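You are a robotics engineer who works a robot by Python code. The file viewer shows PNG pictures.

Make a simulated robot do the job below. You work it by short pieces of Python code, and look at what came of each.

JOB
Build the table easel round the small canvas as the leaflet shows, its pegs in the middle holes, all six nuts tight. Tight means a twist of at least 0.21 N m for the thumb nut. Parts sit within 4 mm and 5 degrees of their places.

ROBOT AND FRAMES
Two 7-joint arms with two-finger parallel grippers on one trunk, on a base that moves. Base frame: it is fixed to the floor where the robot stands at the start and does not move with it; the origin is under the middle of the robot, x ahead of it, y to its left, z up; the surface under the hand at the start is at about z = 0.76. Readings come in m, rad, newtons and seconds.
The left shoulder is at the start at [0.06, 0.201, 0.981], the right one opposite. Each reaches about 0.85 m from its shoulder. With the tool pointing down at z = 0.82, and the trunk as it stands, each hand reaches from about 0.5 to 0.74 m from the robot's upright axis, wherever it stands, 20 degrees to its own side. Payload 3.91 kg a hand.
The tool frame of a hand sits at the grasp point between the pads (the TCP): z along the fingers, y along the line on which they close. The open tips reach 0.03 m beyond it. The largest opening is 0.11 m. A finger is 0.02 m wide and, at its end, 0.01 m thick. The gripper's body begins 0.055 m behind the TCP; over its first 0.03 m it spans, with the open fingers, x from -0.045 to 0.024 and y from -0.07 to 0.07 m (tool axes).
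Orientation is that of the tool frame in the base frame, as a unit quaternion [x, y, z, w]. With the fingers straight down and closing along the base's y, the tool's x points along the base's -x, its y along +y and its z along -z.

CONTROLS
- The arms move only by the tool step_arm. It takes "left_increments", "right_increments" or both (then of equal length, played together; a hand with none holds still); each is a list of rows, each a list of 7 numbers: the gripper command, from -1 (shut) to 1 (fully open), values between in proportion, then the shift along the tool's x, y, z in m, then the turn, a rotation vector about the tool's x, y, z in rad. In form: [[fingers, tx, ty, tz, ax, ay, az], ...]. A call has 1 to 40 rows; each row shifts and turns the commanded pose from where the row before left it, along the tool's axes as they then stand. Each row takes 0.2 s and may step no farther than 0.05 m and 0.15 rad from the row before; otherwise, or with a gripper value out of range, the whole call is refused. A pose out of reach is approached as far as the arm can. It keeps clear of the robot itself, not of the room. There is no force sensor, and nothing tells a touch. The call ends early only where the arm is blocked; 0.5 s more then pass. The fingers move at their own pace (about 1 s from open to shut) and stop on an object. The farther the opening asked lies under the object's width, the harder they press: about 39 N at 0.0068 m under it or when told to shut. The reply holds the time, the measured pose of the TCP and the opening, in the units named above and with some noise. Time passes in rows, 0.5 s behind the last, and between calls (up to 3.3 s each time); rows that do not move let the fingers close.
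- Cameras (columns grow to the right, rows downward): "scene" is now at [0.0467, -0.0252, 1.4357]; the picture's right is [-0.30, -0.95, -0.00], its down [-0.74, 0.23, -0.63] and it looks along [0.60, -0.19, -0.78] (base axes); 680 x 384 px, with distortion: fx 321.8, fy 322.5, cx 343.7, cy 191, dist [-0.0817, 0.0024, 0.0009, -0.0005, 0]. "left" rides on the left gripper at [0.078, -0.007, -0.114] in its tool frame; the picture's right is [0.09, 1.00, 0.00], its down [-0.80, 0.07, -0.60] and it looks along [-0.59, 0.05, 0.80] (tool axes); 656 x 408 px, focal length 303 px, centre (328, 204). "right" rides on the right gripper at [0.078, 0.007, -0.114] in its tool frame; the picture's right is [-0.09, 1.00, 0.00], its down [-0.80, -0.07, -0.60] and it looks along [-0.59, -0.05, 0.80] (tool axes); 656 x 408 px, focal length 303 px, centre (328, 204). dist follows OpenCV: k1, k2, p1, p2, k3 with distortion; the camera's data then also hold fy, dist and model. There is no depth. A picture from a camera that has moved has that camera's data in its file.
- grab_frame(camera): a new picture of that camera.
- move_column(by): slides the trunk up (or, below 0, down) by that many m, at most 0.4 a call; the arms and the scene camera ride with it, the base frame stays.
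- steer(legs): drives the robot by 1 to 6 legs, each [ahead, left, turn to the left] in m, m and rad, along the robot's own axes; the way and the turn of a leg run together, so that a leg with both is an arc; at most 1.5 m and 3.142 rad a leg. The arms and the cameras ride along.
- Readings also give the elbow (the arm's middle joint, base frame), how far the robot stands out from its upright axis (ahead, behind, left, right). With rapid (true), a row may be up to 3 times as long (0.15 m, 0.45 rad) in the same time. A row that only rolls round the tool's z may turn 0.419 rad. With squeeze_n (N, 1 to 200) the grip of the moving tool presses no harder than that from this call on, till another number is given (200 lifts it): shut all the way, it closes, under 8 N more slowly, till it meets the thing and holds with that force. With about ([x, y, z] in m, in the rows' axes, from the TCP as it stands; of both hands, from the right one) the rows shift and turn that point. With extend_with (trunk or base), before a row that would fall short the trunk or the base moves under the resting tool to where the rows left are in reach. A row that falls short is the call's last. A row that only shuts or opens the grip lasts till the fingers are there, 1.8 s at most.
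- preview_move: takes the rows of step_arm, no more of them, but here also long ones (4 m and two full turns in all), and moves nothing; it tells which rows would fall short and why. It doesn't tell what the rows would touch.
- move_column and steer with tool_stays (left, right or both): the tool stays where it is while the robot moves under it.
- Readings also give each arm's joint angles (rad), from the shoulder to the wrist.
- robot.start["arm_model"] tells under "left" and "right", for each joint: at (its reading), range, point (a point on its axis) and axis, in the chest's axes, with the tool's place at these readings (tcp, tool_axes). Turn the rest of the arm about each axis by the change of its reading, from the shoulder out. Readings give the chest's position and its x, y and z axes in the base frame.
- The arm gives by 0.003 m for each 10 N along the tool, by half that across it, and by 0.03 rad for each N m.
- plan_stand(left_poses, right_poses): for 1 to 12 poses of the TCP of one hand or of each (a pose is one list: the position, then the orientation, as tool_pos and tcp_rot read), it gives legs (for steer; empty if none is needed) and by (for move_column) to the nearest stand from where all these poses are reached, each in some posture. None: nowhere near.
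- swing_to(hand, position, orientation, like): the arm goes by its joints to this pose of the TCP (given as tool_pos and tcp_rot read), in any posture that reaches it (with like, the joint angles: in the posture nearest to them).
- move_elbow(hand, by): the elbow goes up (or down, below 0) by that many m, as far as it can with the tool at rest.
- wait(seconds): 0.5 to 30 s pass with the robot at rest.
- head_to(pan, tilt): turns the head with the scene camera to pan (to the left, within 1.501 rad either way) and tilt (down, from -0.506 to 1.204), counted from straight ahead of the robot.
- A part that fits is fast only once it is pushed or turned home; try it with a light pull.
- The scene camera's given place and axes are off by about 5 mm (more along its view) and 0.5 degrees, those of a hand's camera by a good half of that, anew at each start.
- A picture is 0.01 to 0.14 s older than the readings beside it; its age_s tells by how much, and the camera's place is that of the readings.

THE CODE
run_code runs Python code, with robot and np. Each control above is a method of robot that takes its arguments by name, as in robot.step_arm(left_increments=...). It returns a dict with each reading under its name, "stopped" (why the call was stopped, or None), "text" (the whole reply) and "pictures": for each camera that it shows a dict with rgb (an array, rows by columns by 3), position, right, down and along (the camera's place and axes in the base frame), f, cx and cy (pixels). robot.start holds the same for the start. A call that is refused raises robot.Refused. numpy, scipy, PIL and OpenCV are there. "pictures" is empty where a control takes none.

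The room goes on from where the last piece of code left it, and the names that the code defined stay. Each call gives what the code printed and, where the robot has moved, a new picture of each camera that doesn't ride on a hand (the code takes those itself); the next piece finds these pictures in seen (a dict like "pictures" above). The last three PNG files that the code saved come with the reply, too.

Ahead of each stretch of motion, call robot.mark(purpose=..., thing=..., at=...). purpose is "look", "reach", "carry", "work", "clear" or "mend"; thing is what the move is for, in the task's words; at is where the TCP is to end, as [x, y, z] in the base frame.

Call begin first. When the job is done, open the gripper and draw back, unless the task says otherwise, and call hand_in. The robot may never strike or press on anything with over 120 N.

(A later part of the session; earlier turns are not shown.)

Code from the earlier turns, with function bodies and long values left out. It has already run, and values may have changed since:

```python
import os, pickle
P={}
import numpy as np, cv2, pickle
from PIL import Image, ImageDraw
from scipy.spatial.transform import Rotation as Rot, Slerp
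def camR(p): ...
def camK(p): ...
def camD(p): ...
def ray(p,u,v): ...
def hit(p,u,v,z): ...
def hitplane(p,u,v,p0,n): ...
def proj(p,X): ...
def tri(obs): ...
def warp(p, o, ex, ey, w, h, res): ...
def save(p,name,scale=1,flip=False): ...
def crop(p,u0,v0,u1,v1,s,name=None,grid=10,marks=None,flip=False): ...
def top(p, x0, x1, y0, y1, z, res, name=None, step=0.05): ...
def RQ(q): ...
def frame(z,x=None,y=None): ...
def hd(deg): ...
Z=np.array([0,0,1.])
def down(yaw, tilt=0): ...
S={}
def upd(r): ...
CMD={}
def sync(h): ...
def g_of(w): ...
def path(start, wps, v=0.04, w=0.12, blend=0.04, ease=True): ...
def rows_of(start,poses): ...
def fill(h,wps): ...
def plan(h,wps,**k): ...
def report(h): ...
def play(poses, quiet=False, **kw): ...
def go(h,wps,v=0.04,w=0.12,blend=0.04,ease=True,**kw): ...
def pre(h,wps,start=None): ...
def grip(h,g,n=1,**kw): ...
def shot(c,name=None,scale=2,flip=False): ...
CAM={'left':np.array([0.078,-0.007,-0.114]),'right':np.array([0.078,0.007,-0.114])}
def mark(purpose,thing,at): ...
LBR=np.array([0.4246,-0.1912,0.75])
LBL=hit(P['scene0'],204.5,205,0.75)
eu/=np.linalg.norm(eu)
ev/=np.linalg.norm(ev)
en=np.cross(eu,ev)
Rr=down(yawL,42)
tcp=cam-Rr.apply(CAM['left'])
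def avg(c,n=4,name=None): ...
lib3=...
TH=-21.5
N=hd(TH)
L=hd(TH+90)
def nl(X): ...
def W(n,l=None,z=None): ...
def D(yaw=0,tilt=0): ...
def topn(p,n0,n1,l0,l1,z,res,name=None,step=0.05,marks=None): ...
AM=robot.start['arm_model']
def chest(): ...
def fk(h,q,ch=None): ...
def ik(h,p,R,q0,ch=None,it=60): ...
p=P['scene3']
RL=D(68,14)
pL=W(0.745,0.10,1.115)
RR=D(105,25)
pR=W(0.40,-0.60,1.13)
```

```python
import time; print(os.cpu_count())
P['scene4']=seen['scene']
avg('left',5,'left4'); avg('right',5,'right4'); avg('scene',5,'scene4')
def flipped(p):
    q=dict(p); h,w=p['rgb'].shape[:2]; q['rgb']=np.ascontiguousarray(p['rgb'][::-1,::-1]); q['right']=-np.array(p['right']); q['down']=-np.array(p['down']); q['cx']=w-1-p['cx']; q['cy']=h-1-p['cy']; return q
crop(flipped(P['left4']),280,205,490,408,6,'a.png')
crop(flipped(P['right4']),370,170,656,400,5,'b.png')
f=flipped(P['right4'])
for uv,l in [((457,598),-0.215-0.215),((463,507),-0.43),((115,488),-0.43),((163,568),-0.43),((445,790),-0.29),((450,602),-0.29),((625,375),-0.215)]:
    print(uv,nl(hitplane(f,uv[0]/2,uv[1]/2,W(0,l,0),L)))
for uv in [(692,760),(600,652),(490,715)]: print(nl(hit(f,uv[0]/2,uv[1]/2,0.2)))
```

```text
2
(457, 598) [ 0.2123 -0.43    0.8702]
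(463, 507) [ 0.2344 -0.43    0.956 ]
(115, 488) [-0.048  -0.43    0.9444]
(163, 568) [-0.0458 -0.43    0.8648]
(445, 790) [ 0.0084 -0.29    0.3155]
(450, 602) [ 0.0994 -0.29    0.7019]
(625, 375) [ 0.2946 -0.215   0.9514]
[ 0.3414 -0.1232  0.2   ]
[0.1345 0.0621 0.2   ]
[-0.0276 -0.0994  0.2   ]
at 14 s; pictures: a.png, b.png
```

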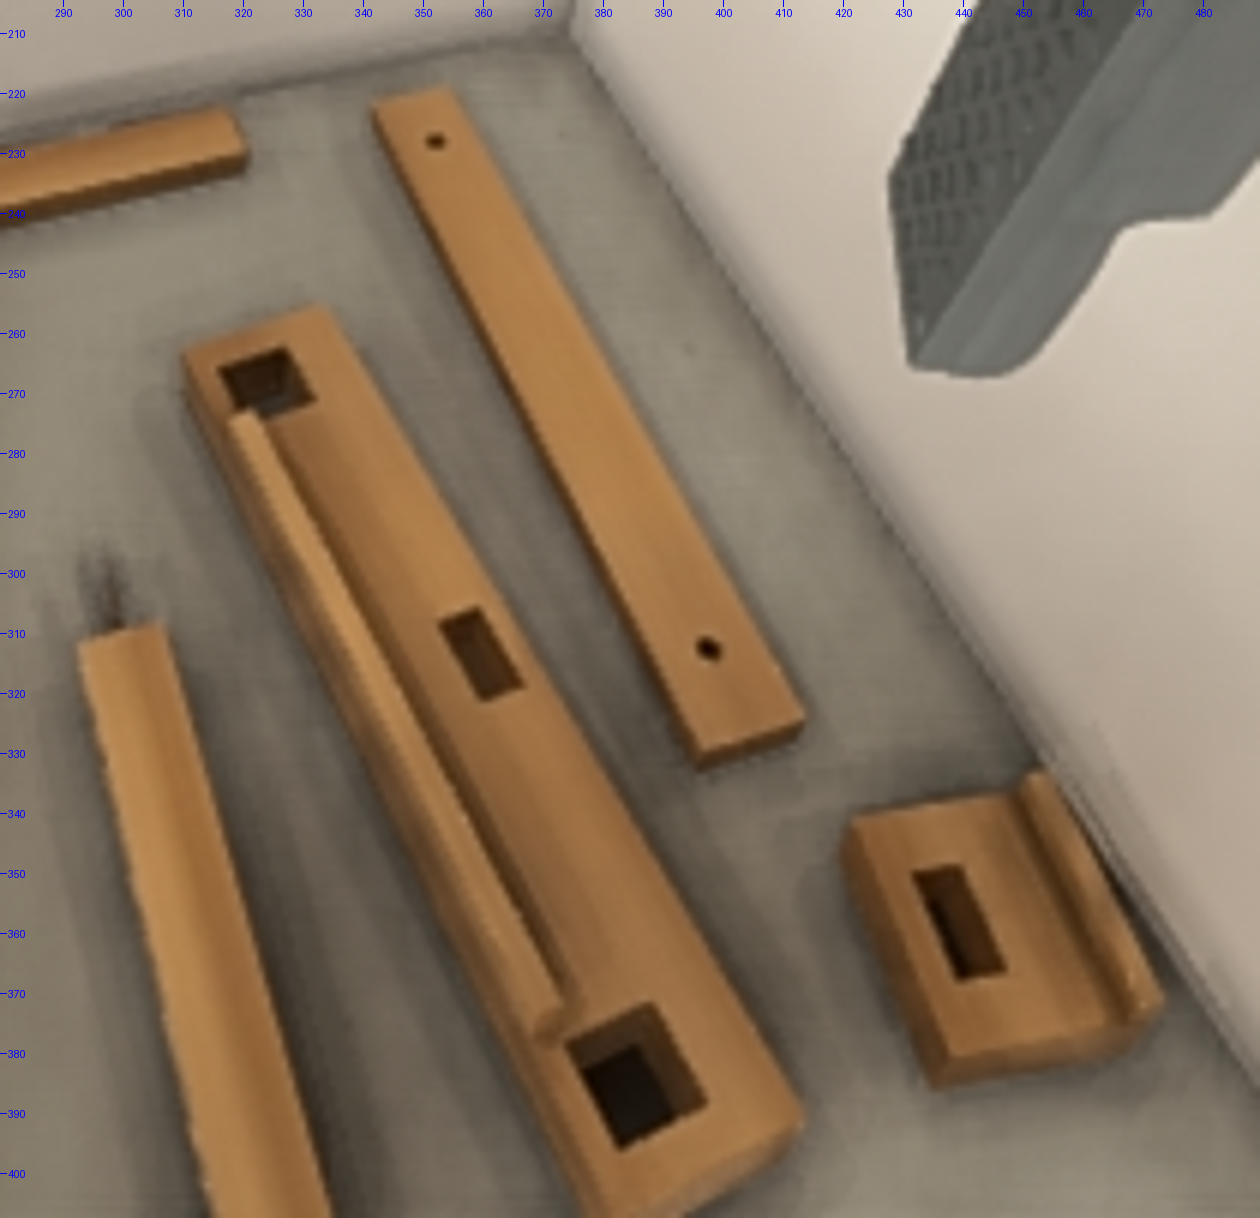

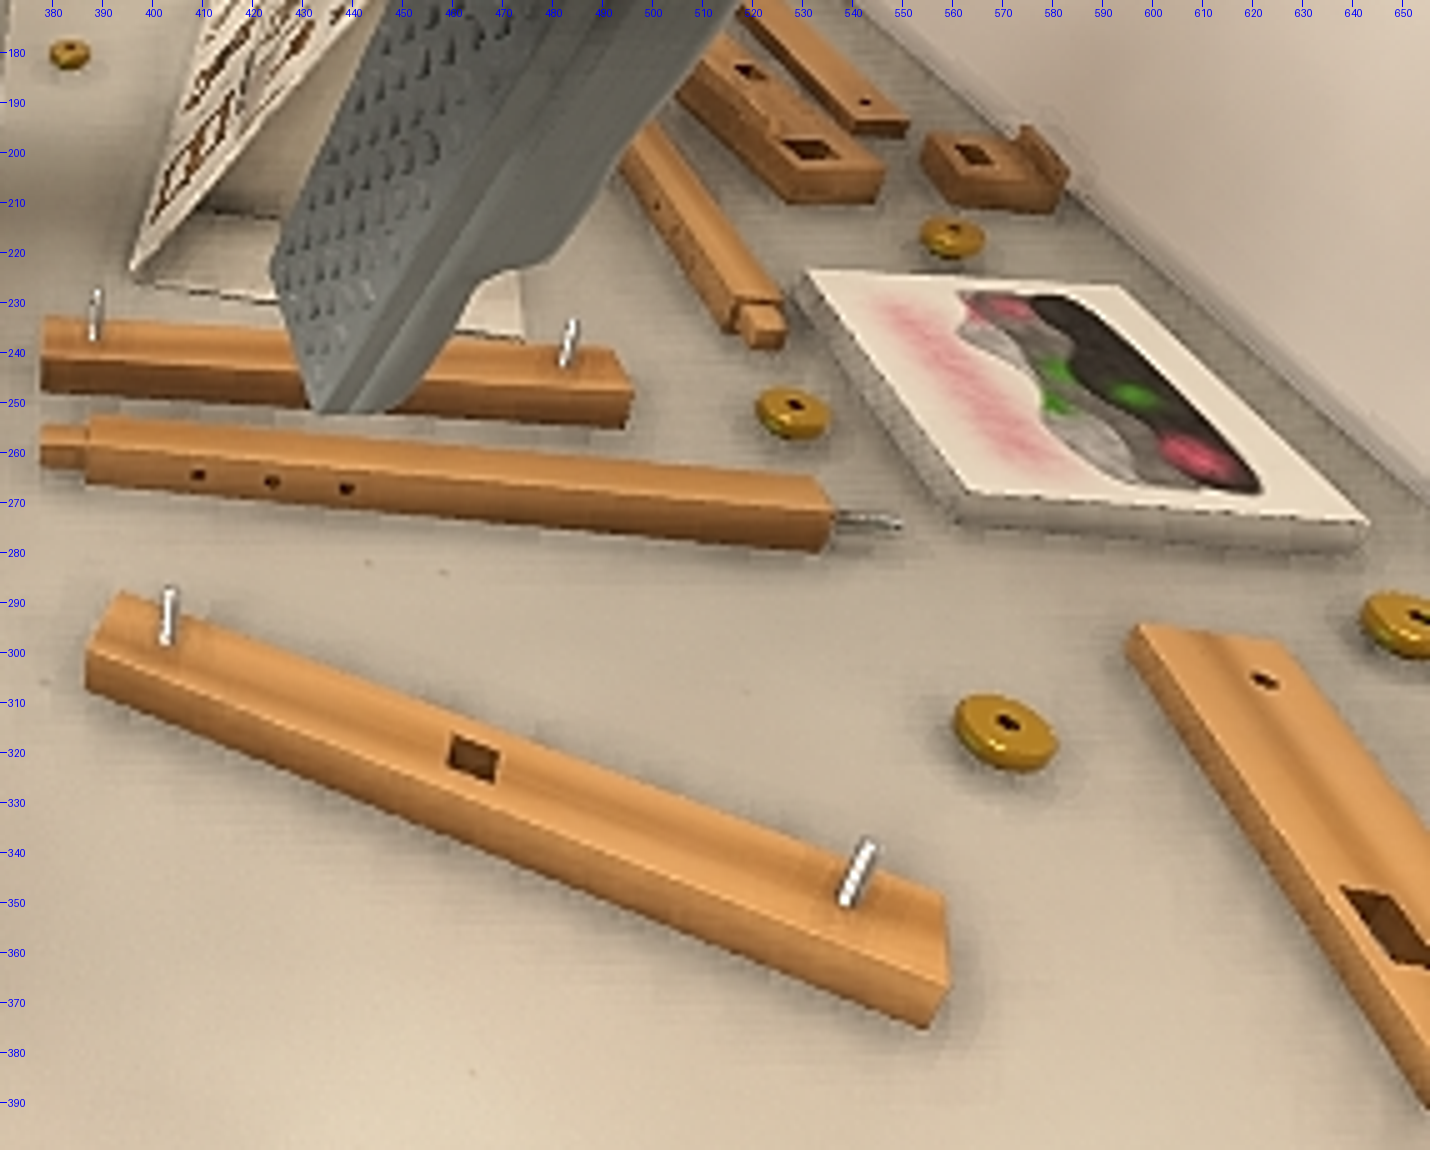

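```python
fitlib=r'''
from scipy.ndimage import map_coordinates, gaussian_filter1d
# ---------- shapes: lists of primitives, linear in the dims ----------
def B(x0,x1,y0,y1,z0,z1): return ('box',np.array([x0,y0,z0]),np.array([x1,y1,z1]))
def CY(c,ax,r,h,solid=True): return ('cyl',np.array(c,float),np.array(ax,float),r,h)
def RC(c,u,v,n): return ('rect',np.array(c,float),np.array(u,float),np.array(v,float),np.array(n,float))
def CI(c,n,r): return ('circ',np.array(c,float),np.array(n,float),r)
X_,Y_,Z_=np.eye(3)
def shape(kind,d):
    if kind=='foot':
        o=[B(-d['L']/2,d['L']/2,-d['W']/2,d['W']/2,0,d['H']),RC([d['mx'],0,d['H']],X_*d['m']/2,Y_*d['my']/2,Z_)]
        for s in (-1,1): o.append(CY([s*d['sx'],0,d['H']],Z_,d['rs'],d['hs']))
    elif kind in('slat','bar'):
        o=[B(-d['L']/2,d['L']/2,-d['W']/2,d['W']/2,0,d['H'])]
        for z,n in((d['H'],Z_),(0,-Z_)):
            for s in (-1,1): o.append(CI([s*d['hx'],d.get('hy',0),z],n,d['rh']))
            if kind=='bar': o.append(RC([0,d['sy'],z],X_*d['sl']/2,Y_*d['sw']/2,n))
    elif kind=='upright':   # x along, origin under the shoulder, holes along y
        a=d['a']; w=d['w']; t=d['t']; ty=d['ty']
        o=[B(0,d['L'],-w/2,w/2,0,a),B(-d['tl'],0,-ty/2,ty/2,a/2-t/2,a/2+t/2),CY([d['L'],0,a/2],X_,d['rs'],d['hs'])]
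        for s in (-1,1):
            for k in(-1,0,1): o.append(CI([d['h0']+k*d['hp'],s*w/2,a/2],s*Y_,d['rh']))
    elif kind=='ledge':     # +y is the back
        o=[B(-d['L']/2,d['L']/2,-d['W']/2,d['W']/2,0,d['H']),B(-d['ll']/2,d['ll']/2,-d['W']/2+d['lo'],-d['W']/2+d['lo']+d['lw'],d['H'],d['H']+d['lh']),RC([0,d['sy'],d['H']],X_*d['sl']/2,Y_*d['sw']/2,Z_)]
        for z,n in((d['H'],Z_),(0,-Z_)):
            for s in(-1,1): o.append(RC([s*d['hx'],d['hy'],z],X_*d['h']/2,Y_*d['hw']/2,n))
    elif kind=='clamp':     # as it lies: lip up, on the +y side
        o=[B(-d['L']/2,d['L']/2,-d['W']/2,d['W']/2,0,d['H']),B(-d['L']/2,d['L']/2,d['W']/2-d['lw'],d['W']/2,d['H'],d['H']+d['lh'])]
        for z,n in((d['H'],Z_),(0,-Z_)): o.append(RC([0,d['sy'],z],X_*d['sl']/2,Y_*d['sw']/2,n))
    elif kind in('mast','canvas','holder'):
        o=[B(-d['L']/2,d['L']/2,-d['W']/2,d['W']/2,0,d['H'])]
    elif kind=='nut':
        o=[CY([0,0,d['hc']],Z_,d['r'],d['h']),CI([0,0,d['hc']+d['h']],Z_,d['rh']),CY([0,0,0],Z_,d['rc'],d['hc'])]
    elif kind=='peg':       # origin under the head, z toward the head
        o=[CY([0,0,0],Z_,d['r'],d['h']),CY([0,0,-d['ls']],Z_,d['rs'],d['ls'])]
    return o
def perp(n):
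    a=np.cross(n,Y_ if abs(n[1])<0.9 else X_); a/=np.linalg.norm(a); return a,np.cross(n,a)
def curves(prims,eye):
    # visible curves: (prim index, tag, function spec)
    out=[]
    for i,p in enumerate(prims):
        if p[0]=='box':
            lo,hi=p[1],p[2]
            for ax in range(3):
                a,b=(ax+1)%3,(ax+2)%3
                for sa in(0,1):
                    for sb in(0,1):
                        fa=eye[a]>hi[a] if sa else eye[a]<lo[a]; fb=eye[b]>hi[b] if sb else eye[b]<lo[b]
                        if fa or fb: out.append((i,'e',(ax,sa,sb),bool(fa!=fb)))
        elif p[0]=='rect':
            if (eye-p[1])@p[4]>0:
                for k in range(4): out.append((i,'r',k,False))
        elif p[0]=='circ':
            if (eye-p[1])@p[2]>0: out.append((i,'c',None,False))
        elif p[0]=='cyl':
            a,b=perp(p[2]); e=eye-p[1]; ph=np.arctan2(e@b,e@a); rr=np.hypot(e@a,e@b)
            if rr>p[3]*1.01:
                dl=np.arccos(p[3]/rr)
                for s in(-1,1): out.append((i,'s',ph+s*dl,True))
            else: dl=0
            for top in(0,1):
                if (e@p[2]>p[4] if top else e@p[2]<0): out.append((i,'k',(top,0,2*np.pi),True))
                elif dl>0: out.append((i,'k',(top,ph-dl,ph+dl),True))
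    return out
def cpts(prims,c,t):
    p=prims[c[0]]; t=np.asarray(t)[:,None]
    if c[1]=='e':
        ax,sa,sb=c[2]; A=p[1].copy(); a,b=(ax+1)%3,(ax+2)%3; A[a]=p[1+sa][a]; A[b]=p[1+sb][b]; Bq=A.copy(); Bq[ax]=p[2][ax]; return A+(Bq-A)*t
    if c[1]=='r':
        s=[(-1,-1),(1,-1),(1,1),(-1,1),(-1,-1)]; A=p[1]+s[c[2]][0]*p[2]+s[c[2]][1]*p[3]; Bq=p[1]+s[c[2]+1][0]*p[2]+s[c[2]+1][1]*p[3]; return A+(Bq-A)*t
    a,b=perp(p[2])
    if c[1]=='c': return p[1]+p[3]*(a*np.cos(2*np.pi*t)+b*np.sin(2*np.pi*t))
    if c[1]=='s': return p[1]+p[3]*(a*np.cos(c[2])+b*np.sin(c[2]))+p[2]*p[4]*t
    if c[1]=='k':
        ph=c[2][1]+(c[2][2]-c[2][1])*t; return p[1]+p[3]*(a*np.cos(ph)+b*np.sin(ph))+p[2]*p[4]*c[2][0]
def raybox(eye,X,lo,hi,tmax=1.0):
    d=X-eye; d=np.where(np.abs(d)<1e-9,1e-9,d); t0=(lo-eye)/d; t1=(hi-eye)/d
    a=np.minimum(t0,t1).max(1); b=np.maximum(t0,t1).min(1); return (a<b)&(b>0)&(a<tmax)
def raycyl(eye,X,c,ax,r,h):
    a,b=perp(ax); M=np.stack([a,b,ax],1); e=(eye-c)@M; d=(X-eye)@M
    A=d[:,0]**2+d[:,1]**2+1e-18; Bq=e[0]*d[:,0]+e[1]*d[:,1]; C=e[0]**2+e[1]**2-r*r; disc=Bq*Bq-A*C; s=np.sqrt(np.maximum(disc,0))
    dz=np.where(np.abs(d[:,2])<1e-9,1e-9,d[:,2]); z0=(0.0003-e[2])/dz; z1=(h-0.0003-e[2])/dz
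    t0=np.maximum((-Bq-s)/A,np.minimum(z0,z1)); t1=np.minimum((-Bq+s)/A,np.maximum(z0,z1)); return (disc>0)&(t0<t1)&(t1>0)&(t0<1)
def hidden(prims,eye,X,mg=-0.0003):
    o=np.zeros(len(X),bool)
    for p in prims:
        if p[0]=='box': o|=raybox(eye,X,p[1]-mg,p[2]+mg)
        elif p[0]=='cyl': o|=raycyl(eye,X,p[1],p[2],p[3]+mg,p[4])
    return o
def gripper_boxes(gap):
    o=[B(-0.047,0.027,-0.075,0.075,-0.2,-0.052)]
    for s in(-1,1):
        for (z0,z1,th,hw) in((0.002,0.0315,0.014,0.0112),(-0.06,0.004,0.022,0.013)):
            y=sorted([s*(gap/2-0.0008),s*(gap/2+th)]); o.append(B(-hw,hw,y[0],y[1],z0,z1))
    return o
# ---------- state ----------
V={}; SIG={}; V0={}; DN={}; PART={}; PIC={}
def setv(k,v,s): V[k]=np.array(v,float); V0[k]=V[k].copy(); SIG[k]=np.ones(len(V[k]))*np.array(s,float)
def dims(kind,**d): DN[kind]=list(d); setv('d:'+kind,list(d.values()),0.003)
def dd(kind,v=None): return dict(zip(DN[kind],V['d:'+kind] if v is None else v))
def T4(p,R): M=np.eye(4); M[:3,:3]=R.as_matrix() if isinstance(R,Rot) else R; M[:3,3]=p; return M
def E4(v): return T4(v[:3],cv2.Rodrigues(np.array(v[3:6],float))[0])
def PR(M): return M[:3,3].copy(),Rot.from_matrix(M[:3,:3])
def ap(M,X): return np.asarray(X)@M[:3,:3].T+M[:3,3]
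inv=np.linalg.inv
def on_table(name,kind,n,l,yaw,dz=0):
    PART[name]=dict(kind=kind,mode='table',dz=dz); setv('p:'+name,[n,l,np.radians(yaw)],[0.02,0.02,0.2])
def free(name,kind,M,hand=None,sig=(0.005,)*3+(0.05,)*3):
    PART[name]=dict(kind=kind,mode='free',M=np.array(M),hand=hand); setv('p:'+name,np.zeros(6),sig)
def pose(name,pic=None,W_=None):
    W_=W_ or V; q=PART[name]; v=W_['p:'+name]
    if q['mode']=='table':
        tb=W_['table']; a=np.radians(TH)+v[2]; c,s=np.cos(a),np.sin(a)
        return T4(W(v[0],v[1],tb[0]+q['dz']+tb[1]*(v[0]-0.6)+tb[2]*(v[1]+0.3)),np.array([[c,-s,0],[s,c,0],[0,0,1]]))
    M=q['M']@E4(v)
    if q['hand']:
        if pic is None: return T4(*S[q['hand']])@M
        return handpose(pic,q['hand'],W_)@M
    return M
def handpose(pic,h,W_=None):
    W_=W_ or V; I=PIC[pic]; M=I['tool'][h]
    if I['cam']==h: M=M@E4(W_['n:'+pic])
    return E4(W_['s:'+I['stand']])@M
def campose(pic,W_=None):
    W_=W_ or V; I=PIC[pic]; p=P[pic]; M=T4(p['position'],camR(p))
    if I['cam']!='scene':
        Tt=I['tool'][I['cam']]; M=Tt@E4(W_['n:'+pic])@inv(Tt)@M
    else: M=M@E4(W_['n:'+pic])
    return E4(W_['s:'+I['stand']])@M@E4(W_['c:'+I['cam']])
def cp(pic,W_=None):
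    M=campose(pic,W_); p=dict(P[pic]); p['position']=M[:3,3]; p['right'],p['down'],p['along']=M[:3,0],M[:3,1],M[:3,2]
    k=(W_ or V)['f:'+PIC[pic]['cam']][0]; p['f']=p['f']*(1+k); p['fy']=P[pic].get('fy',P[pic]['f'])*(1+k); return p
MOUNT={}
def addpic(name,cam,stand,parts,tool=None,gap=None):
    p=P[name]; tool=dict(tool or {})
    if cam!='scene' and cam in MOUNT: tool[cam]=T4(p['position'],camR(p))@inv(MOUNT[cam])
    PIC[name]=dict(cam=cam,stand=stand,parts=list(parts),tool=tool,gap=gap or {'left':0.11,'right':0.11})
    setv('n:'+name,np.zeros(6),[0.0003]*3+[0.001]*3)
    if 's:'+stand not in V: setv('s:'+stand,np.zeros(6),[0.003,0.003,0.0005,0.0005,0.0005,0.003])
def samples(pic,name,step=4):
    I=PIC[pic]; c=cp(pic); M=pose(name,pic); kind=PART[name]['kind']; pr=shape(kind,dd(kind)); eye=ap(inv(M),c['position'])
    cs=curves(pr,eye); spec=[]; Xs=[]; Ts=[]; ids=[]
    for j,cu in enumerate(cs):
        uv=proj(c,ap(M,cpts(pr,cu,np.linspace(0,1,9)))); ok=(uv[:,0]>-5e3)
        if ok.sum()<2: continue
        ln=min(np.linalg.norm(np.diff(uv[ok],axis=0),axis=1).sum()*8/(ok.sum()-1),1500)
        closed=cu[1]=='c' or (cu[1]=='k' and cu[2][1]==0)
        if closed: n=max(8,int(ln/2.5)); t=(np.arange(n)+.5)/n
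        else:
            if ln<4.5: continue
            n=max(1,int((ln-4)/(step if ln>50 else 2))); e=2.2/ln; t=e+(1-2*e)*(np.arange(n)+.5)/n
        spec.append((cu,t)); a=cpts(pr,cu,t); Xs.append(a); Ts.append(cpts(pr,cu,t+1e-4)-a); ids+= [j]*len(t)
    if not spec: return None
    X=np.vstack(Xs); Tn=np.vstack(Ts); ids=np.array(ids); Xw=ap(M,X); uv=proj(c,Xw); tv=proj(c,ap(M,X+Tn))-uv; tv/=np.linalg.norm(tv,axis=1,keepdims=True)+1e-12
    h,w=c['rgb'].shape[:2]; ok=(uv[:,0]>3)&(uv[:,0]<w-4)&(uv[:,1]>3)&(uv[:,1]<h-4)
    for o in I['parts']+I.get('occ',[]):
        Mo=inv(pose(o,pic)); k=PART[o]['kind']; ok&=~hidden(shape(k,dd(k)),ap(Mo,c['position']),ap(Mo,Xw),-0.0003 if o==name else -0.0006)
    for hh in I['tool']:
        Mo=inv(handpose(pic,hh)); ok&=~hidden(gripper_boxes(I['gap'][hh]),ap(Mo,c['position']),ap(Mo,Xw),0.0 if hh==I['cam'] else 0.001)
    if 'LEAF' in globals():
        Mo=inv(LEAF); ok&=~hidden([B(-0.005,0.437,-0.002,0.313,-0.004,0.004)],ap(Mo,c['position']),ap(Mo,Xw),0)
    for poly in I.get('mask',[]):
        ok&=np.array([cv2.pointPolygonTest(np.array(poly,np.float32),(float(a),float(b)),False)<0 for a,b in uv])
    return dict(spec=spec,X=X,uv=uv,tv=tv,ok=ok,ids=ids,cs=cs,kind=kind)
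def measure(pic,name,k=4,thr=5.):
    s=samples(pic,name)
    if s is None or s['ok'].sum()<3: return None
    ok=s['ok'].copy(); uv=s['uv']; tv=s['tv']; nv=np.stack([-tv[:,1],tv[:,0]],1); idx=np.where(ok)[0]
    # room to the next edge that runs alike
    dlt=uv[idx][None]-uv[idx][:,None]; dn=np.einsum('ijk,ik->ij',dlt,nv[idx]); dt=np.einsum('ijk,ik->ij',dlt,tv[idx])
    near=(np.abs(dt)<2.6)&(s['ids'][idx][None]!=s['ids'][idx][:,None])&(np.abs(tv[idx]@tv[idx].T)>0.9)
    room=np.where(near,np.abs(dn),99).min(1)
    o=np.arange(-k-2,k+2.01,0.25); img=P[pic]['rgb'].astype(np.float32); prof=0
    for a in(-1,0,1):
        q=uv[idx][:,None]+nv[idx][:,None]*o[None,:,None]+tv[idx][:,None]*a*0.8
        prof=prof+np.stack([map_coordinates(img[...,ch],[q[...,1],q[...,0]],order=1,mode='nearest') for ch in range(3)],-1)/3
    g=gaussian_filter1d(prof,2.4,axis=1,order=1)*4; G=np.linalg.norm(g,axis=2)
    pk=(G[:,1:-1]>G[:,:-2])&(G[:,1:-1]>=G[:,2:])&(np.abs(o[1:-1])[None]<=np.minimum(k,np.maximum(room*0.6,1.0) if k<3 else k)[...,None] if k<3 else np.abs(o[1:-1])[None]<=k)
    sc=np.where(pk,np.minimum(G[:,1:-1],45)*np.exp(-0.5*(o[1:-1]/(0.6*k))**2),0); j=sc.argmax(1)+1; r=np.arange(len(idx))
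    good=(sc.max(1)>0)&(G[r,j]>thr)&(room>2.6)
    a,b,c_=G[r,j-1],G[r,j],G[r,j+1]; off=o[j]+0.25*0.5*(a-c_)/np.minimum(a-2*b+c_,-1e-6)
    wt=np.clip(G[r,j]/25,0.25,1)
    cnt=np.bincount(s['ids'][idx][good],minlength=s['ids'].max()+1); wt=wt*np.sqrt(np.minimum(1,10/np.maximum(cnt[s['ids'][idx]],1)))
    idx=idx[good]
    if len(idx)<3: return None
    kind=s['kind']; dv=V['d:'+kind]; A=[]
    for i in range(len(dv)):
        d2=dv.copy(); d2[i]+=1e-3; pr=shape(kind,dd(kind,d2)); A.append((np.vstack([cpts(pr,cu,t) for cu,t in s['spec']])[idx]-s['X'][idx])/1e-3)
    return dict(pic=pic,name=name,X=s['X'][idx],A=np.stack(A,-1),d0=dv.copy(),q=uv[idx]+nv[idx]*off[good][:,None],n=nv[idx],w=wt[good],kind=kind)
def resid(m,W_):
    X=m['X']+m['A']@(W_['d:'+m['kind']]-m['d0']); uv=proj(cp(m['pic'],W_),ap(pose(m['name'],m['pic'],W_),X)); return ((uv-m['q'])*m['n']).sum(1)
def keysof(m):
    I=PIC[m['pic']]; return ['p:'+m['name'],'d:'+m['kind'],'c:'+I['cam'],'f:'+I['cam'],'n:'+m['pic'],'s:'+I['stand'],'table']
COV={}
def solve(ms,isfree,it=3,sc=0.5,sig=0.6):
    keys=sorted({k for m in ms for k in keysof(m) if isfree(k)}); off={}; n=0
    for k in keys: off[k]=n; n+=len(V[k])
    for _ in range(it):
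        H=np.zeros((n,n)); b=np.zeros(n)
        for k in keys:
            i=np.arange(len(V[k]))+off[k]; H[i,i]+=1/SIG[k]**2; b[i]+=(V0[k]-V[k])/SIG[k]**2
        for m in ms:
            r=resid(m,V); J=[]; ix=[]
            for k in keysof(m):
                if k in off:
                    for i in range(len(V[k])):
                        W_=dict(V); W_[k]=V[k].copy(); W_[k][i]+=1e-5; J.append((resid(m,W_)-r)/1e-5); ix.append(off[k]+i)
            if not J: continue
            J=np.array(J).T; w=(m['w']/sig)**2/(1+(r/sc)**2); H[np.ix_(ix,ix)]+=J.T@(J*w[:,None]); b[ix]-=J.T@(w*r)
        dx=np.linalg.solve(H,b)
        for k in keys: V[k]=V[k]+dx[off[k]:off[k]+len(V[k])]
    C=inv(H)
    for k in keys: COV[k]=np.sqrt(np.diag(C)[off[k]:off[k]+len(V[k])])
def fit(pics,names=None,isfree=lambda k:k[0] in 'pn',ks=(6,4,2.5,1.5),extra=[],quiet=False):
    for k in ks:
        ms=[m for m in (measure(p,nm,k) for p in pics for nm in PIC[p]['parts'] if names is None or nm in names) if m]
        solve(ms+list(extra),isfree,sc=max(0.4,k*0.3))
    if not quiet:
        for p in pics:
            r=[resid(m,V) for m in ms if m['pic']==p]
            if r: r=np.concatenate(r); print(p,len(r),'med|r| %.2f'%np.median(np.abs(r)),end='; ')
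        print()
    return ms
def overlay(pic,name=None,box=None,s=2,names=None,flip=None,dots=True):
    I=PIC[pic]; a=P[pic]['rgb']; h,w=a.shape[:2]; pts=[]
    for nm in (names or I['parts']):
        q=samples(pic,nm,3)
        if q: pts.append(q['uv'][q['ok']])
    pts=np.vstack(pts) if pts else np.zeros((0,2))
    if flip is None: flip=I['cam']!='scene'
    if flip: a=a[::-1,::-1]; pts=np.array([w-1,h-1])-pts
    if box=='auto':
        lo=np.maximum(pts.min(0)-15,0).astype(int); hi=np.minimum(pts.max(0)+15,[w,h]).astype(int); box=(lo[0],lo[1],hi[0],hi[1]); s=int(max(2,min(8,1300/(hi[0]-lo[0]),900/(hi[1]-lo[1]))))
    box=box or (0,0,w,h)
    im=crop({'rgb':np.ascontiguousarray(a)},*box,s,grid=10 if s>=5 else 50); d=ImageDraw.Draw(im)
    if dots:
        for u,v in pts:
            x=(u-max(0,box[0])+.5)*s; y=(v-max(0,box[1])+.5)*s; d.rectangle([x-1,y-1,x,y],fill=(0,255,255))
    if name: im.save(name)
    return im
def showd(*kinds):
    for k in kinds: print(k,{a:round(b*1000,1) for a,b in dd(k).items()})
def showp(*names):
    for nm in names:
        M=pose(nm); R=Rot.from_euler('z',-TH,degrees=True)*Rot.from_matrix(M[:3,:3])
        print(nm,nl(M[:3,3]),'ypr',R.as_euler('ZYX',degrees=True).round(2),'sd',(COV.get('p:'+nm,np.zeros(1))*1000).round(1))
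def flipped(p):
    q=dict(p); h,w=p['rgb'].shape[:2]; q['rgb']=np.ascontiguousarray(p['rgb'][::-1,::-1]); q['right']=-np.array(p['right']); q['down']=-np.array(p['down']); q['cx']=w-1-p['cx']; q['cy']=h-1-p['cy']; return q
'''
open('fitlib.py','w').write(fitlib); exec(fitlib)
for h,k in(('left','left4'),('right','right4')):
    print(inv(T4(*S[h]))@T4(P[k]['position'],camR(P[k])))
for h,k in(('left','left0'),('right','right0')):
    print(inv(T4(robot.start[h+'_tool_pos'],RQ(robot.start[h+'_tcp_rot'])))@T4(P[k]['position'],camR(P[k])))
r=robot.grab_frame(camera='left'); print(r.keys())
r=robot.preview_move(left_increments=[[1,0,0,0,0,0,0]]); print(r.keys())
```

```text
[[ 0.0854 -0.8012 -0.5923  0.0768]
 [ 0.9963  0.0682  0.0514 -0.0055]
 [-0.0007 -0.5945  0.8041 -0.1149]
 [ 0.      0.      0.      1.    ]]
[[-0.0873 -0.8025 -0.5902  0.0793]
 [ 0.9962 -0.0708 -0.0511  0.0076]
 [-0.0008 -0.5924  0.8057 -0.1126]
 [ 0.      0.      0.      1.    ]]
[[ 0.0876 -0.8006 -0.5928  0.0777]
 [ 0.9961  0.0697  0.0531 -0.0061]
 [-0.0011 -0.5952  0.8036 -0.1147]
 [ 0.      0.      0.      1.    ]]
[[-0.0889 -0.8009 -0.5923  0.0797]
 [ 0.996  -0.0709 -0.0533  0.0062]
 [ 0.0006 -0.5946  0.8039 -0.1133]
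 [ 0.      0.      0.      1.    ]]
dict_keys(['stopped', 'text', 'taken', 'pictures'])
dict_keys(['stopped', 'text', 'every row is in reach', 'pictures'])
at 14 s; pictures: scene
```

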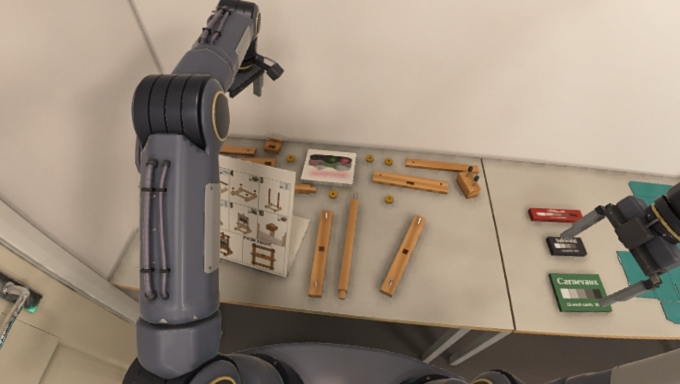

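```python
for h,sg in(('left',-1),('right',1)):
    t=np.radians(36.4); M0=T4([0.0783,0,-0.114],np.array([[0,-np.cos(t),-np.sin(t)],[1,0,0],[0,-np.sin(t),np.cos(t)]]))
    MOUNT[h]=T4([0,0,0],Rot.from_euler('z',sg*5,degrees=True))@M0
    Tt=T4(P[h+'4']['position'],camR(P[h+'4']))@inv(MOUNT[h]); print(h,'cam-derived minus cmd',(Tt[:3,3]-CMD[h][0])*1000,np.degrees((PR(Tt)[1]*CMD[h][1].inv()).as_rotvec()))
Tt=T4(P['left1']['position'],camR(P['left1']))@inv(MOUNT['left']); print((Tt[:3,3]-tcp)*1000,np.degrees((PR(Tt)[1]*Rr.inv()).as_rotvec()))
for h in('left','right'):
    Tt=T4(P[h+'0']['position'],camR(P[h+'0']))@inv(MOUNT[h]); print(Tt[:3,3],PR(Tt)[1].as_quat())
LEAF=T4(LBL,np.stack([eu,ev,en],1))
setv('table',[0.745,0,0],[0.01,0.001,0.001])
for c in('left','right'): setv('c:'+c,np.zeros(6),[0.003]*3+[0.006]*3); setv('f:'+c,[0],0.002)
setv('c:scene',np.zeros(6),[0.005,0.005,0.008]+[0.01]*3); setv('f:scene',[0],0.002)
dims('foot',L=.26,W=.032,H=.02,sx=.107,rs=.003,hs=.024,m=.016,my=.016,mx=0)
dims('slat',L=.25,W=.03,H=.01,hx=.1,rh=.0035)
dims('bar',L=.24,W=.044,H=.012,hx=.1,hy=0,rh=.0035,sy=.012,sl=.025,sw=.013)
dims('upright',L=.295,a=.022,w=.022,t=.015,ty=.015,tl=.02,rs=.003,hs=.026,h0=.075,hp=.03,rh=.003)
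dims('ledge',L=.24,W=.048,H=.02,ll=.17,lo=0,lw=.006,lh=.008,sy=.012,sl=.025,sw=.013,hx=.1,hy=0,h=.023,hw=.023)
dims('clamp',L=.052,W=.046,H=.02,lw=.005,lh=.008,sy=-.008,sl=.025,sw=.013)
dims('mast',L=.24,W=.024,H=.012)
dims('canvas',L=.16,W=.13,H=.016)
dims('holder',L=.08,W=.035,H=.035)
dims('nut',r=.014,h=.008,hc=.004,rc=.007,rh=.003)
dims('peg',r=.005,h=.012,rs=.0025,ls=.045)
on_table('footA','foot',0.554,-0.102,0); on_table('footB','foot',0.570,-0.336,-20.5)
on_table('upA','upright',0.441,-0.175,-1); on_table('upB','upright',-0.0+0.755,-0.028,90)
on_table('slatA','slat',0.913,-0.466,89); on_table('slatB','slat',0.908,0.325,91)
on_table('bar','bar',0.829,-0.355,85); on_table('ledge','ledge',0.828,0.23,-86)
on_table('clamp','clamp',0.935,0.133,-94); on_table('mast','mast',0.72,0.447,0); on_table('canvas','canvas',0.868,-0.08,90)
on_table('holder','holder',0.823,-0.545,20)
for i,(n_,l_) in enumerate([(0.428,0.26),(0.75,-0.108),(0.75,-0.286),(0.915,-0.214),(0.91,-0.279),(0.888,0.059)]): on_table('nut%d'%i,'nut',n_,l_,0); SIG['p:nut%d'%i][2]=1e-4
ALL=list(PART)
for k,c,s_ in(('scene0','scene','a'),('scene2','scene','a'),('left0','left','a'),('right0','right','a'),('scene4','scene','b'),('left3','left','b'),('right3','right','b'),('left4','left','b'),('right4','right','b')):
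    addpic(k,c,s_,ALL)
SIG['s:b'][:]=1e-6
PIC['scene0']['mask']=[[(0,0),(345,0),(345,185),(0,384)],[(490,150),(560,0),(680,0),(680,190),(490,192)]]
PIC['scene2']['mask']=[[(0,0),(200,0),(200,125),(0,150)],[(460,0),(545,0),(545,30),(460,50)]]
PIC['scene4']['mask']=[[(0,0),(222,0),(222,384),(0,384)]]
overlay('left4','a.png','auto'); overlay('right4','b.png','auto'); overlay('scene4','c.png','auto')
```

```text
left cam-derived minus cmd [-0.9612  2.9647  1.7082] [0.0264 0.074  0.1895]
right cam-derived minus cmd [-0.595  -0.2913 -0.4163] [-0.0241  0.0362 -0.1361]
[-0.4544  0.2111  0.9796] [ 0.0957 -0.0782  0.1604]
[ 0.4409 -0.0692  1.0365] [-0.0002  1.      0.0007  0.    ]
[ 0.2883 -0.426   1.0816] [ 0.0008  1.      0.0006 -0.0003]
at 14 s; pictures: a.png, b.png, c.png
```

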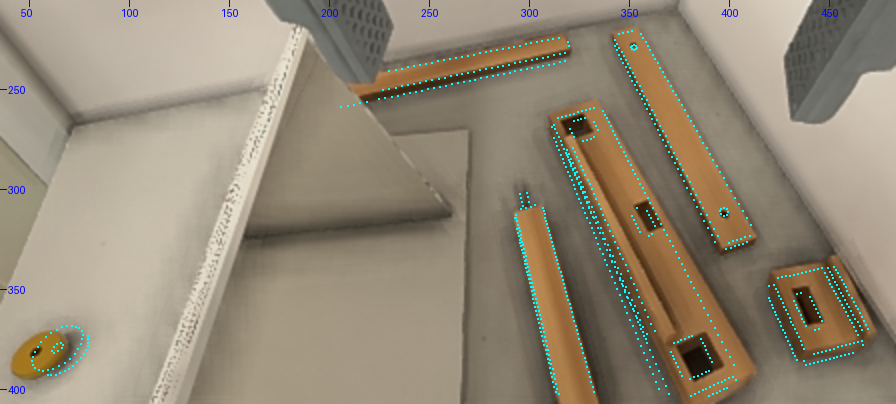

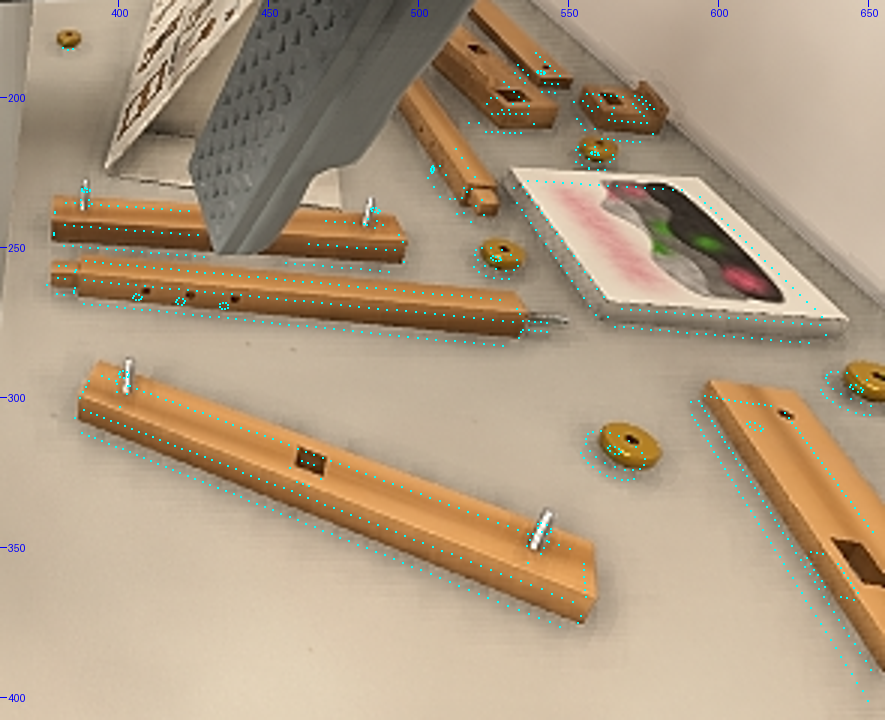

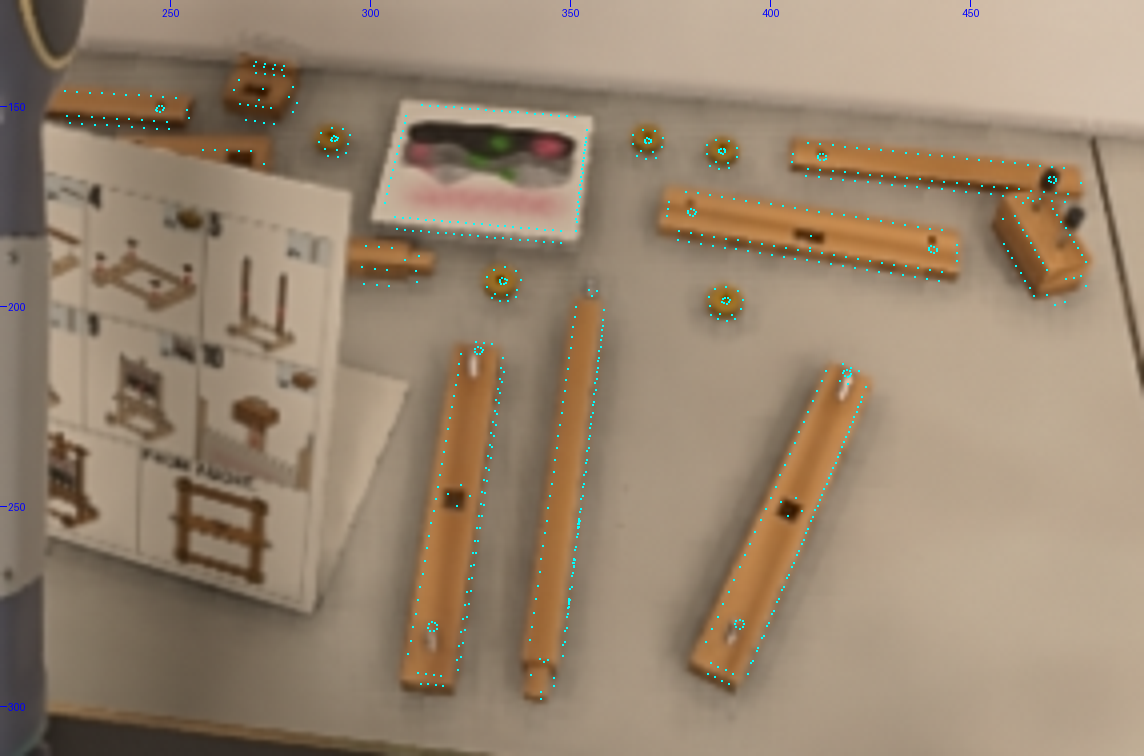

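```python
fit2=r'''
from scipy.ndimage import gaussian_filter, label
def holes(pic,name,k=10):
    I=PIC[pic]; c=cp(pic); M=pose(name,pic); kind=PART[name]['kind']; pr=shape(kind,dd(kind)); eye=ap(inv(M),c['position']); img=P[pic]['rgb'][...,0].astype(float); h,w=img.shape
    out=[]
    for i,p in enumerate(pr):
        if p[0] not in('rect','circ') or kind=='upright': continue
        n=p[4] if p[0]=='rect' else p[2]
        if (eye-p[1])@n<=0: continue
        Xw=ap(M,p[1][None]); uv=proj(c,Xw)[0]
        if not(6<uv[0]<w-6 and 6<uv[1]<h-6): continue
        hid=False
        for hh in I['tool']:
            Mo=inv(handpose(pic,hh)); hid|=hidden(gripper_boxes(I['gap'][hh]),ap(Mo,c['position']),ap(Mo,Xw),0.002)[0]
        Mo=inv(LEAF); hid|=hidden([B(-0.005,0.437,-0.002,0.313,-0.004,0.004)],ap(Mo,c['position']),ap(Mo,Xw),0)[0]
        for poly in I.get('mask',[]): hid|=cv2.pointPolygonTest(np.array(poly,np.float32),(float(uv[0]),float(uv[1])),False)>=0
        if hid: continue
        size=(np.linalg.norm(p[2])+np.linalg.norm(p[3]))/2 if p[0]=='rect' else p[3]; rp=size*c['f']/((Xw[0]-c['position'])@c['along'])
        bh=cv2.morphologyEx(img,cv2.MORPH_BLACKHAT,cv2.getStructuringElement(cv2.MORPH_ELLIPSE,(int(rp*3)*1|1 if rp>2 else 7,)*2))
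        g=gaussian_filter(bh,max(0.7,rp*0.5)); U,Vv=np.meshgrid(np.arange(w),np.arange(h)); g[np.hypot(U-uv[0],Vv-uv[1])>k]=0
        j=np.unravel_index(g.argmax(),g.shape)
        if g[j]<15: continue
        lb,_=label(bh>0.5*bh[j]); mk=lb==lb[j]
        if lb[j]==0 or mk.sum()>(2*rp+3)**2*1.5: continue
        q=np.array([U[mk].mean(),Vv[mk].mean()]); dv=V['d:'+kind]; A=[]
        for a in range(len(dv)):
            d2=dv.copy(); d2[a]+=1e-3; A.append((shape(kind,dd(kind,d2))[i][1]-p[1])/1e-3)
        out.append((p[1],np.stack(A,-1),q))
    if not out: return None
    return dict(pic=pic,name=name,X=np.repeat([o[0] for o in out],2,0),A=np.repeat([o[1] for o in out],2,0),d0=V['d:'+kind].copy(),q=np.repeat([o[2] for o in out],2,0),n=np.tile(np.eye(2),(len(out),1)),w=np.ones(2*len(out)),kind=kind)
'''
open('fit2.py','w').write(fit2); exec(fit2)
V['d:bar'][DN['bar'].index('hy')]=-0.003
for k in('bar',):
    V['p:bar'][2]+=0; V0['p:bar']=V['p:bar'].copy()
pics=list(PIC)
for it in range(2):
    ms=[m for m in (holes(p,nm,13 if it==0 else 6) for p in pics for nm in ALL) if m]
    solve(ms,lambda k:k[0]!='f',it=4,sc=2 if it==0 else 0.7)
for m in ms:
    r=resid(m,V)
    if np.abs(r).max()>1: print(m['pic'],m['name'],r.round(1))
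print(len(ms),V['table'],V['s:a']*1000,[V['c:'+c]*1000 for c in('left','right','scene')]); showd('bar','slat','ledge'); showp(*ALL)
overlay('left4','a.png','auto'); overlay('right4','b.png','auto'); overlay('scene4','c.png','auto')
```

```text
scene0 nut3 [ 0.2 -2.6]
scene4 nut3 [ 0.5 -2.6]
left3 nut4 [-0.1 -6.1]
right4 nut1 [ 6.5 -0.4]
right4 nut2 [8.7 0.4]
right4 nut5 [2.7 3.8]
46 [ 0.758  -0.0003  0.0001] [-0.2884  0.1573  0.     -0.0427 -0.0342 -0.312 ] [array([-0.1104, -2.3584, -1.9806,  5.7602,  1.2017, -7.0265]), array([ 1.2285, -0.0158, -3.1435,  0.0799,  4.2986, -0.0908]), array([  1.7438,   3.775 ,   0.1607,   7.5639,   6.1322, -12.6667])]
bar {'L': np.float64(240.0), 'W': np.float64(44.0), 'H': np.float64(14.2), 'hx': np.float64(99.4), 'hy': np.float64(-1.7), 'rh': np.float64(3.5), 'sy': np.float64(13.6), 'sl': np.float64(25.0), 'sw': np.float64(13.0)}
slat {'L': np.float64(250.0), 'W': np.float64(30.0), 'H': np.float64(10.2), 'hx': np.float64(99.2), 'rh': np.float64(3.5)}
ledge {'L': np.float64(240.0), 'W': np.float64(48.0), 'H': np.float64(20.0), 'll': np.float64(170.0), 'lo': np.float64(0.0), 'lw': np.float64(6.0), 'lh': np.float64(8.0), 'sy': np.float64(14.0), 'sl': np.float64(25.0), 'sw': np.float64(13.0), 'hx': np.float64(100.1), 'hy': np.float64(-2.1), 'h': np.float64(23.0), 'hw': np.float64(23.0)}
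footA [ 0.5467 -0.1102  0.7581] ypr [0.01 0.   0.  ] sd [  3.2   1.2 200. ]
footB [ 0.5673 -0.3411  0.758 ] ypr [-20.49   0.     0.  ] sd [  2.9   1.5 200. ]
upA [ 0.441  -0.175   0.7581] ypr [-1.  0.  0.] sd [0.]
upB [ 0.755 -0.028  0.758] ypr [90.  0.  0.] sd [0.]
slatA [ 0.9142 -0.4689  0.7579] ypr [89.21  0.    0.  ] sd [ 3.4  2.5 11.5]
slatB [0.8997 0.3101 0.758 ] ypr [91.04  0.    0.  ] sd [2.  2.4 9. ]
bar [ 0.8332 -0.3586  0.7579] ypr [85.3  0.   0. ] sd [ 2.5  1.3 11. ]
ledge [0.8256 0.2193 0.758 ] ypr [-82.82   0.     0.  ] sd [2.7 2.2 7.4]
clamp [0.9301 0.1279 0.758 ] ypr [-93.75   0.     0.  ] sd [  3.6   2.3 199.4]
mast [0.72   0.447  0.7581] ypr [0. 0. 0.] sd [0.]
canvas [ 0.868 -0.08   0.758] ypr [90.  0.  0.] sd [0.]
holder [ 0.823  -0.545   0.7579] ypr [20.  0.  0.] sd [0.]
nut0 [0.4231 0.2455 0.7581] ypr [0. 0. 0.] sd [1.8 1.6 0.1]
nut1 [ 0.7351 -0.1128  0.758 ] ypr [0. 0. 0.] sd [2.6 1.6 0.1]
nut2 [ 0.739  -0.2886  0.758 ] ypr [0. 0. 0.] sd [1.9 1.5 0.1]
nut3 [ 0.9174 -0.2194  0.7579] ypr [0. 0. 0.] sd [2.7 1.6 0.1]
nut4 [ 0.8989 -0.2825  0.7579] ypr [0. 0. 0.] sd [2.8 1.9 0.1]
nut5 [0.8716 0.0485 0.758 ] ypr [0. 0. 0.] sd [3.6 2.7 0.1]
at 14 s; pictures: a.png, b.png, c.png
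```

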